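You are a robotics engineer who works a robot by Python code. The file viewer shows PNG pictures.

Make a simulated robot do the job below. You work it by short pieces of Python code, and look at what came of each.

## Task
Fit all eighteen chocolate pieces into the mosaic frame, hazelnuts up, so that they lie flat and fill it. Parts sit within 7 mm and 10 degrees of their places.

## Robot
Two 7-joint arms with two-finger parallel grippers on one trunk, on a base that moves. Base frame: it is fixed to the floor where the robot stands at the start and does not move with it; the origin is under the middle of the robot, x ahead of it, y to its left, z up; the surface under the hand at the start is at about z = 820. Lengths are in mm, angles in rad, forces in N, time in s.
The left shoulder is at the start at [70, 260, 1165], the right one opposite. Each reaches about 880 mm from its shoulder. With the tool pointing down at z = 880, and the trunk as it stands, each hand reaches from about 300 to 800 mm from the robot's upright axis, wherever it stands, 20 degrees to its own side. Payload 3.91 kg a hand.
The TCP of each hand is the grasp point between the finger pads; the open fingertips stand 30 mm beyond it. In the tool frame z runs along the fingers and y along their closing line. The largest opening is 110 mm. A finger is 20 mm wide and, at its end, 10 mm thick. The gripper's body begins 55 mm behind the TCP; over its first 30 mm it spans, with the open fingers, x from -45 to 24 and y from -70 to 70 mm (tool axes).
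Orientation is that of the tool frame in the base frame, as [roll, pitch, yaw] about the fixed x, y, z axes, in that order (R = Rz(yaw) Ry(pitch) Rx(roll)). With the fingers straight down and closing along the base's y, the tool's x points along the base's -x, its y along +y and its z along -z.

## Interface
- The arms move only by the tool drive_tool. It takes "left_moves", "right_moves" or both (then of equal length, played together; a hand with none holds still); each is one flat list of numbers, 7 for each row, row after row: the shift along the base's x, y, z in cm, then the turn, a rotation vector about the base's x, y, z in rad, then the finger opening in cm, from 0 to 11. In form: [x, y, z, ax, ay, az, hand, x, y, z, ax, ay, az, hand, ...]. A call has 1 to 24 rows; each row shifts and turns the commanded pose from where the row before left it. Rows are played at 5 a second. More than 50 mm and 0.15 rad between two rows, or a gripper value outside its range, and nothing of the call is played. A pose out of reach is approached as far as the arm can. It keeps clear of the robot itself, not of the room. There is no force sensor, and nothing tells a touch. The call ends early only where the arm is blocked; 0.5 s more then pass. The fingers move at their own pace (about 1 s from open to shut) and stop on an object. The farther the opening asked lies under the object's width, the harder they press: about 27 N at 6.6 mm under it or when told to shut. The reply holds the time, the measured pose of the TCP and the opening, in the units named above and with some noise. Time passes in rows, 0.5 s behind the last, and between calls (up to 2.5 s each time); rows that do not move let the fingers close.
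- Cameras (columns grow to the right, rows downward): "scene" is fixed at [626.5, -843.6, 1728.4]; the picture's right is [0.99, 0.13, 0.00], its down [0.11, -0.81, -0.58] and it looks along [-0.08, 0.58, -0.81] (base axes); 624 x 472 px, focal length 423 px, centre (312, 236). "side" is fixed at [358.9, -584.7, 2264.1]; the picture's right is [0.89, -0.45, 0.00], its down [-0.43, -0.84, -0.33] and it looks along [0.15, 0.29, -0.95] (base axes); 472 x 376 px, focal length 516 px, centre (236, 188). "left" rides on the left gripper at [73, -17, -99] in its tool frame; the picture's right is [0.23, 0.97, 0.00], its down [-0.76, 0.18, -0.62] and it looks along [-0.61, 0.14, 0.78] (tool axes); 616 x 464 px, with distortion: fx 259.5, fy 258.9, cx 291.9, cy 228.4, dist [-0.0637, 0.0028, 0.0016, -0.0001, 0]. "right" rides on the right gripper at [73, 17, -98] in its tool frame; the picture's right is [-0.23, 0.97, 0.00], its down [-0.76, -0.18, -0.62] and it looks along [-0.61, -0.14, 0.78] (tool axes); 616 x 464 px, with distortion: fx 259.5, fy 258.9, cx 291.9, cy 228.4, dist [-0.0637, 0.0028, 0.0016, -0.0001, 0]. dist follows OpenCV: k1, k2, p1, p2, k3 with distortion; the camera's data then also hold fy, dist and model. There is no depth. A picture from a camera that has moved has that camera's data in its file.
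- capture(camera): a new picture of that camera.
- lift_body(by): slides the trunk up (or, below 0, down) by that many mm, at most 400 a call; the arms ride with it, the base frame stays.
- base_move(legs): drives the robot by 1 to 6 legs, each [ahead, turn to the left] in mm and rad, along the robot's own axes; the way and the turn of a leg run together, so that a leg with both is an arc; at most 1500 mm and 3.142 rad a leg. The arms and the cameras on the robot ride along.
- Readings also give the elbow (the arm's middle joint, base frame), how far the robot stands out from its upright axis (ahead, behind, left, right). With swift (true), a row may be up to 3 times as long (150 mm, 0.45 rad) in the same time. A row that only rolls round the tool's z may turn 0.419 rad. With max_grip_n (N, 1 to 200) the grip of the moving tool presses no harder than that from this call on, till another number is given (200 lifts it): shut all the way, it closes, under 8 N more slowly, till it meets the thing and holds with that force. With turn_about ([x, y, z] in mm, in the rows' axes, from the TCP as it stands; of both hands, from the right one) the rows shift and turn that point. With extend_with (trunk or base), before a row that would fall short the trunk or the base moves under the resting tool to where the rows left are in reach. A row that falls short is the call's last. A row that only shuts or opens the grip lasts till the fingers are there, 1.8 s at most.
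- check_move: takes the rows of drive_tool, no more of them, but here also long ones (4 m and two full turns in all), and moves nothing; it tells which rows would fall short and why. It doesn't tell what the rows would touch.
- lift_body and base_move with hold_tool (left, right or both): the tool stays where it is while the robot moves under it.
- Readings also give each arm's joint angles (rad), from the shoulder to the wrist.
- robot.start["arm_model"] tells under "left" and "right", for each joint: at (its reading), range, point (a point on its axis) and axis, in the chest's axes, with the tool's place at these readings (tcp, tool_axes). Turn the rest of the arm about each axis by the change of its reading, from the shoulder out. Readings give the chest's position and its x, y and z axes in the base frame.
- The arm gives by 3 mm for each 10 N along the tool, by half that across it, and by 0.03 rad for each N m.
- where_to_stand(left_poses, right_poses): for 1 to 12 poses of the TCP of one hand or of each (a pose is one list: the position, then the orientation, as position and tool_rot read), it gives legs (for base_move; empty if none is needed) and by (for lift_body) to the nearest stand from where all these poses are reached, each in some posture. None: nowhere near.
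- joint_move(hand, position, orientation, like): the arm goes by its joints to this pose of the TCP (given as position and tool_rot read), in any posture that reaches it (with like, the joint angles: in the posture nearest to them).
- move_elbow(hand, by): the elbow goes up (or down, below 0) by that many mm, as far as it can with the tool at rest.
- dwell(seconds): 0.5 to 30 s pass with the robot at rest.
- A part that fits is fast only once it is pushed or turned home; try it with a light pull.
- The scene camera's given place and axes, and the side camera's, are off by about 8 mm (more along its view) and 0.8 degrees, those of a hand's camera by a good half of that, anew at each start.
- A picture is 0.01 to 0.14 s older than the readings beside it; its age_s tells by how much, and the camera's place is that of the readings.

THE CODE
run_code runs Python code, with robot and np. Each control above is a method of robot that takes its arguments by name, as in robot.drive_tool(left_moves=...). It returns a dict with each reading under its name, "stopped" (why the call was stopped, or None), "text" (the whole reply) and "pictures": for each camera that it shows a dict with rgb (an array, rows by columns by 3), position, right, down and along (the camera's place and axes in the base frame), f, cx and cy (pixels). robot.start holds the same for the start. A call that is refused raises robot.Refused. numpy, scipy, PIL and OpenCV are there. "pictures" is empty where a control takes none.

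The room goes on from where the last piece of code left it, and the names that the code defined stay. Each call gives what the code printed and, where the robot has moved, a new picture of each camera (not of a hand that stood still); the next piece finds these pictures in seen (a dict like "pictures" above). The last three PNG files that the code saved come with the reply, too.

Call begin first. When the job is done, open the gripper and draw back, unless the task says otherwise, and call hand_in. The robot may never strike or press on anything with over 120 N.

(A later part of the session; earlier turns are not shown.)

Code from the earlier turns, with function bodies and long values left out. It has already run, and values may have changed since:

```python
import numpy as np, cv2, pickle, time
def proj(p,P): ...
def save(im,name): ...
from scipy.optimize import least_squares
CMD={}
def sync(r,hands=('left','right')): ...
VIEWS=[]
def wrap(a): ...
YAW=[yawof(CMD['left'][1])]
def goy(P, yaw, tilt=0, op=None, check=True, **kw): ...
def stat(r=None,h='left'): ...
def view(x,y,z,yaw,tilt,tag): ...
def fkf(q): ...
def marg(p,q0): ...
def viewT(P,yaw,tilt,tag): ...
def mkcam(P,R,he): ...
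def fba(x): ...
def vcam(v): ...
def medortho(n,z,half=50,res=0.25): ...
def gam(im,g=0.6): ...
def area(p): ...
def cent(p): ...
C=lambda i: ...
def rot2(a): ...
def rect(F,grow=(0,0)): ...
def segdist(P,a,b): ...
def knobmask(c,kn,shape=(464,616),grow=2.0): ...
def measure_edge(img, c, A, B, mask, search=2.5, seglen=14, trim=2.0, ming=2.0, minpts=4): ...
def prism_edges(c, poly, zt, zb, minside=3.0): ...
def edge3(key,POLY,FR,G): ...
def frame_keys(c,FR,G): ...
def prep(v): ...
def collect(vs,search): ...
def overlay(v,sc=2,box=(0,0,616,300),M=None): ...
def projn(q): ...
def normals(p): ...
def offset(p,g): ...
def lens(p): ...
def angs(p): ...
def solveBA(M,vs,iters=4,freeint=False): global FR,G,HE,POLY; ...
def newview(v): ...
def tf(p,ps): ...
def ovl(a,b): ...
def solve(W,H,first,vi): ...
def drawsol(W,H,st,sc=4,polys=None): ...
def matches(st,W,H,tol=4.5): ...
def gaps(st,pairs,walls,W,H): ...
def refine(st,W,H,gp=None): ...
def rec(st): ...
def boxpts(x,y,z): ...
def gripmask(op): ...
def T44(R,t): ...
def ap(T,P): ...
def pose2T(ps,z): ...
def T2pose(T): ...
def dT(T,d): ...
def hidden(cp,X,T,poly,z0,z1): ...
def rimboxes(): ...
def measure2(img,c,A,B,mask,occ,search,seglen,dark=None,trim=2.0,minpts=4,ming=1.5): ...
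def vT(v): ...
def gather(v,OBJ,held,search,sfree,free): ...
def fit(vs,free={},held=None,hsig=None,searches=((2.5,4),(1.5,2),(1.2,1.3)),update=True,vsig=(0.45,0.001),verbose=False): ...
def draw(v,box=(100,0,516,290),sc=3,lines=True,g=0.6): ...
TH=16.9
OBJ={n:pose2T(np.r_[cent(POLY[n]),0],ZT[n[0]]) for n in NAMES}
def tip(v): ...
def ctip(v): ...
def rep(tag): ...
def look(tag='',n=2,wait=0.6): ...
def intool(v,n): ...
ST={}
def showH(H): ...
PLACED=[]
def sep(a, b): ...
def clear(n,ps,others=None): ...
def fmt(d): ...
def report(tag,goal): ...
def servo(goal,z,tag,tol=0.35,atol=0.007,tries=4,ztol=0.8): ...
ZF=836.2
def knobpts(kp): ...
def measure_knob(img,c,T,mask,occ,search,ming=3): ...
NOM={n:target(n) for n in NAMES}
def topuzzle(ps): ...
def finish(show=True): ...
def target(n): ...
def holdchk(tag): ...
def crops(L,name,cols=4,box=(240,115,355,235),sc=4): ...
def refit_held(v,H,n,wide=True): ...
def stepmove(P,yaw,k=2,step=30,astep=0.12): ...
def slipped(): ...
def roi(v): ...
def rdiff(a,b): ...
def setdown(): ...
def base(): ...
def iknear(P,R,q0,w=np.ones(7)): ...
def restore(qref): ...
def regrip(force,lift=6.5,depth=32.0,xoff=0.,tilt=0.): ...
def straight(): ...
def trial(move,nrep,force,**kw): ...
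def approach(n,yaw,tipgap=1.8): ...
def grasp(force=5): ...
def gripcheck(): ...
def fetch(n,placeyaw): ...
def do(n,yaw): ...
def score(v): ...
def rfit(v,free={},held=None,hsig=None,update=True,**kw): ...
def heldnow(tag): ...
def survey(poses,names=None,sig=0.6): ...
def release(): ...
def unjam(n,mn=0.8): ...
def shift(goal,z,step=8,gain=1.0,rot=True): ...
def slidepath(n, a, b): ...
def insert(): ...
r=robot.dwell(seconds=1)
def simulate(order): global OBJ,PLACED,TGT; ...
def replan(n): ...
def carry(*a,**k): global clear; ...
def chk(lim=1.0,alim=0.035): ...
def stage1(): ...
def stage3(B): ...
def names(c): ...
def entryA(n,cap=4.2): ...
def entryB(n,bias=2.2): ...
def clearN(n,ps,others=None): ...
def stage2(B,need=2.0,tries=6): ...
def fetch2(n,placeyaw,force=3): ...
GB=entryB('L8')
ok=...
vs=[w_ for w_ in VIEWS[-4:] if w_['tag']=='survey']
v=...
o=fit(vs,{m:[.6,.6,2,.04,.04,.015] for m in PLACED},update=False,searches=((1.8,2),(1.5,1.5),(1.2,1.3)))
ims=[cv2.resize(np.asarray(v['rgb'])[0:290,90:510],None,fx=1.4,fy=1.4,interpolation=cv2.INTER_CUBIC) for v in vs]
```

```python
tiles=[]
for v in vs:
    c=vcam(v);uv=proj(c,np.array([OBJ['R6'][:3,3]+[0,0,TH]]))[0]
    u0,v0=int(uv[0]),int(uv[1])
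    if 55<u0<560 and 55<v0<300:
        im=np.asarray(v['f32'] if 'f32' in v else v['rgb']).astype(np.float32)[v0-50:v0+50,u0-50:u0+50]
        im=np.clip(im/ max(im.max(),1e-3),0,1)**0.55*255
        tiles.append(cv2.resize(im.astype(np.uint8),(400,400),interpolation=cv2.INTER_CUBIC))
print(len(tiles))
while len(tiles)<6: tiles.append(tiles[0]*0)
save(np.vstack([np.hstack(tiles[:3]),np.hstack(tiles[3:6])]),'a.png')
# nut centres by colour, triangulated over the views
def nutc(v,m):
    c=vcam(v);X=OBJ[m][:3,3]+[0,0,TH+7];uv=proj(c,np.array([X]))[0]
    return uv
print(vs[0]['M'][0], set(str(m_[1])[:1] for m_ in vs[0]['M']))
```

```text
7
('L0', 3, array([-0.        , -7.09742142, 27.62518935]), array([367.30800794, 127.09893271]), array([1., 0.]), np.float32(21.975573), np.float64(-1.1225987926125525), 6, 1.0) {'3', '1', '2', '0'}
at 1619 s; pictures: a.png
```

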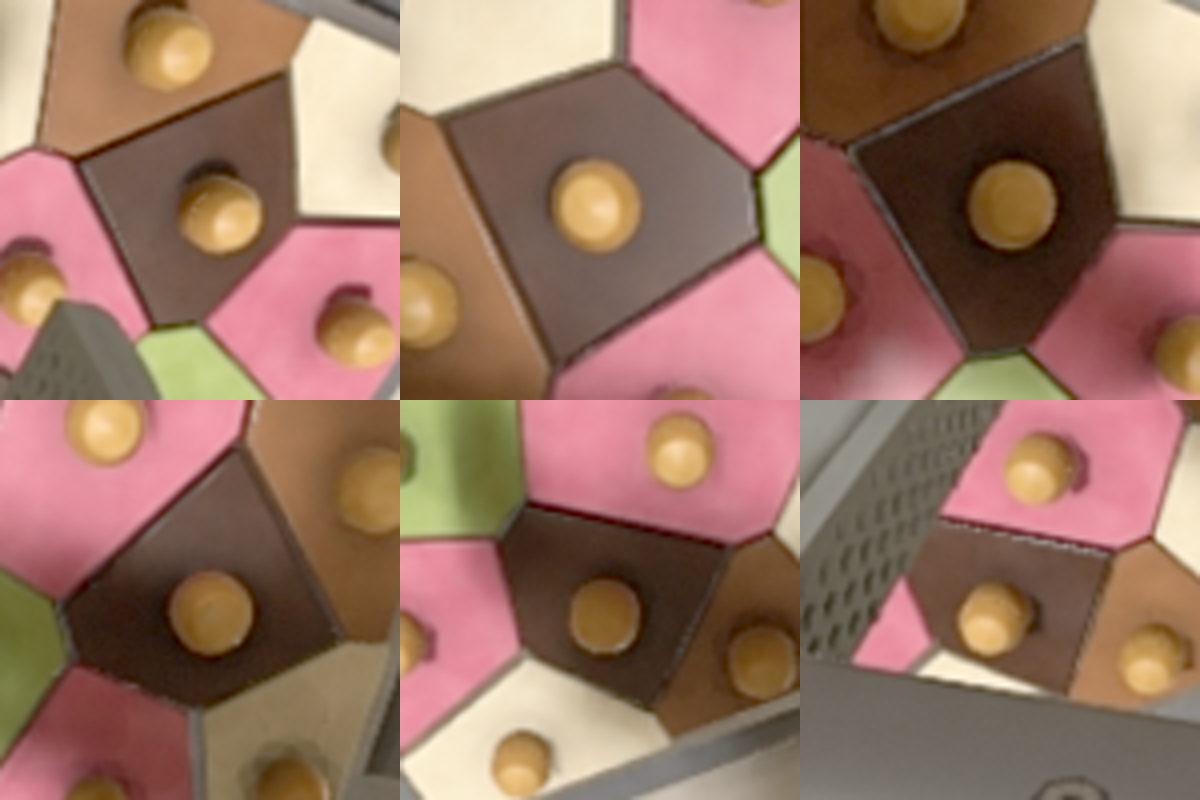

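```python
hz={}
for m in PLACED:
    obs=[(vcam(v),np.array([ap(OBJ[m],m_[2]) for m_ in v['M'] if m_[0]==m and m_[1]==3]),np.array([m_[3] for m_ in v['M'] if m_[0]==m and m_[1]==3]),np.array([m_[4] for m_ in v['M'] if m_[0]==m and m_[1]==3])) for v in vs]
    obs=[q_ for q_ in obs if len(q_[1])>3]
    res=least_squares(lambda d:np.concatenate([((proj(c_,X_+d)-u_)*n_).sum(1) for c_,X_,u_,n_ in obs]),np.zeros(3),loss='soft_l1',f_scale=0.4)
    hz[m]=res.x;print(m,len(obs),res.x.round(2))
print('nut height spread',np.ptp([d[2] for d in hz.values()]).round(2))
goy([690,-90,1060],-1.5,0.1,op=110)
goy([600,20,1080],-1.3,0.0,op=110)
r=robot.dwell(seconds=2);sync(r);stat()
```

```text
R3 6 [-0.02  0.56 -0.26]
R0 8 [-0.24 -0.04 -0.66]
R8 8 [-0.26  0.03 -0.77]
R1 5 [-0.22 -0.22 -0.46]
R7 7 [-0.25 -0.08 -0.42]
R4 8 [-0.1   0.06 -0.42]
R2 8 [-0.12 -0.08 -0.6 ]
L7 6 [ 0.01  0.09 -0.54]
L2 6 [ 0.1   0.02 -0.13]
R6 7 [-0.16  0.24  0.03]
R5 8 [-0.06  0.41 -0.36]
L0 8 [-0.01 -0.06 -0.42]
L4 8 [-0.35 -1.05 -1.22]
L1 7 [-0.35  0.09 -0.54]
L6 6 [-0.58 -0.03 -0.42]
L5 6 [-0.15  0.32 -0.55]
L3 7 [-0.15  0.31 -0.54]
L8 7 [-0.06  0.22  0.1 ]
nut height spread 1.32
Traceback (most recent call last):
  File "code101", line 9, in <module>
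    goy([600,20,1080],-1.3,0.0,op=110)
    ~~~^^^^^^^^^^^^^^^^^^^^^^^^^^^^^^^
  File "code7", line 14, in goy
    if CHK(t): raise RuntimeError(t)
               ^^^^^^^^^^^^^^^^^^^^^
RuntimeError: left hand would fall short: row 1, 2 (row 1: joint 3, 5 at its end (1 is at the shoulder); short by 35.0 mm and 0.052 rad; another posture of the arm reaches the last pose; with extend_with the robot looks for a place from which the rows are in reach)
at 1620 s; pictures: scene, left, side
```

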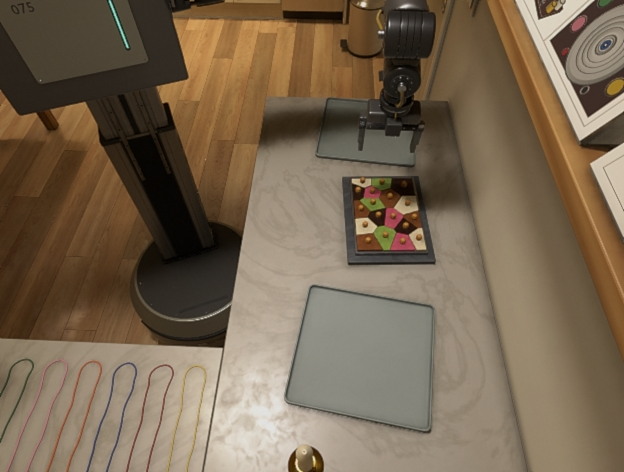

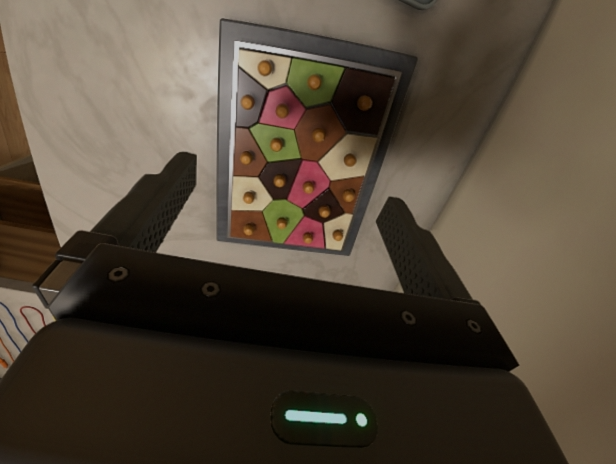

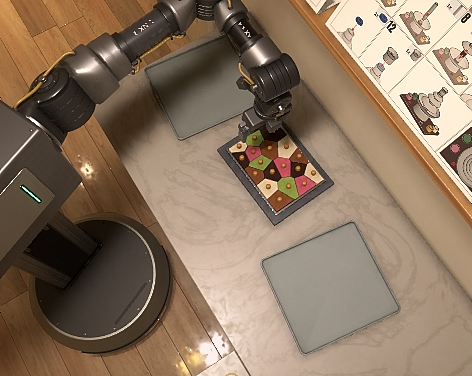

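```python
for P_ in ([700,90,1040],[720,40,1030]):
    try:
        goy(P_,-1.5,0.0,op=110);break
    except RuntimeError as e_: print('not played:',str(e_)[:150])
r=robot.dwell(seconds=2);sync(r);stat()
im=np.asarray(robot.capture(camera='scene')['pictures']['scene']['rgb'])
save(cv2.resize(im[160:280,325:455],None,fx=6,fy=6,interpolation=cv2.INTER_CUBIC),'a.png')
```

```text
not played: left hand would fall short: row 1, 2 (row 1: joint 3, 5 at its end (1 is at the shoulder); short by 50.0 mm and 0.017 rad; another posture of the arm 
not played: left hand would fall short: row 1, 2 (row 1: joint 3, 5 at its end (1 is at the shoulder); short by 15.0 mm and 0.017 rad; another posture of the arm 
P [ 689.5  -91.8 1059.8] err [0. 0. 0.] aerr [0. 0. 0.] op 110.2 q [ 1.99  1.37 -2.16  1.85 -1.47  0.03  1.61] elb [647.6, 106.9, 1370.8] cz 1344.9
at 1622 s; pictures: scene, side, a.png
```

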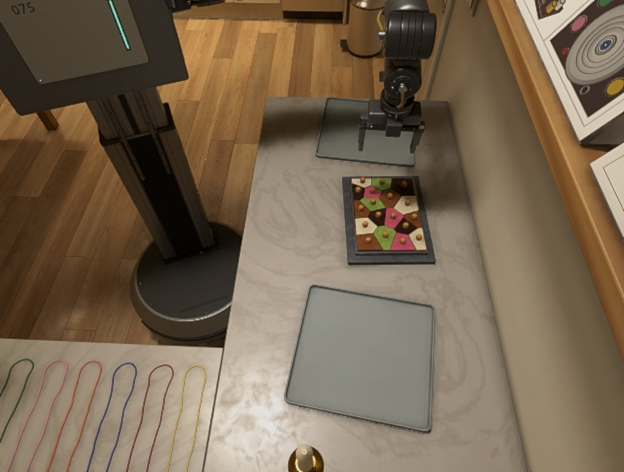

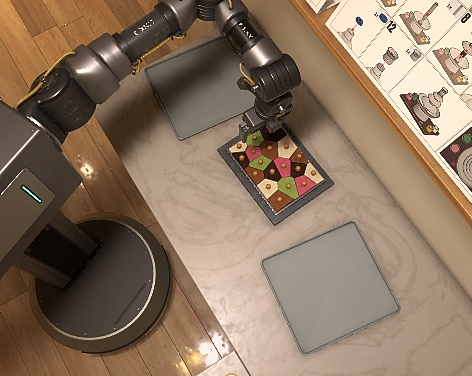

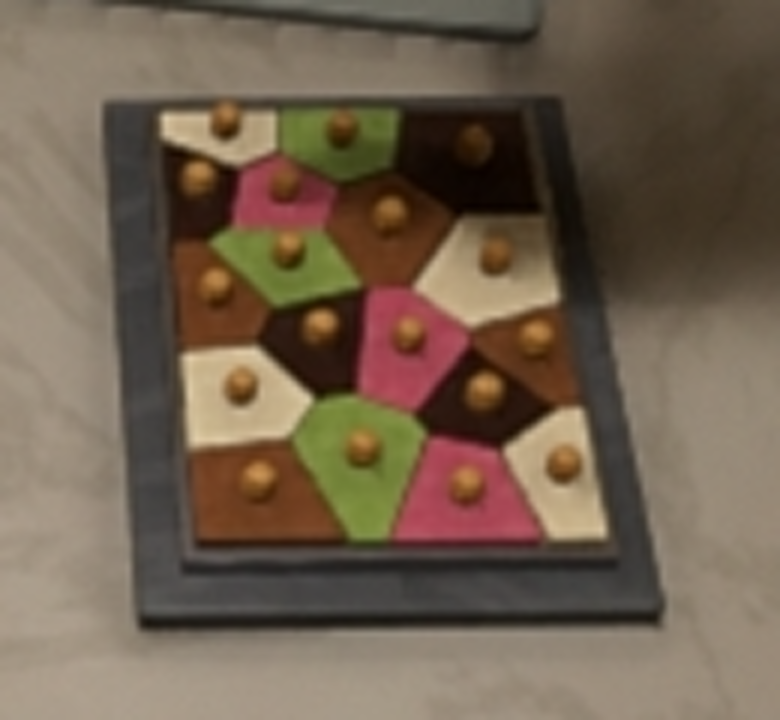

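Request:
hand_in()

```text
Handed in.
```

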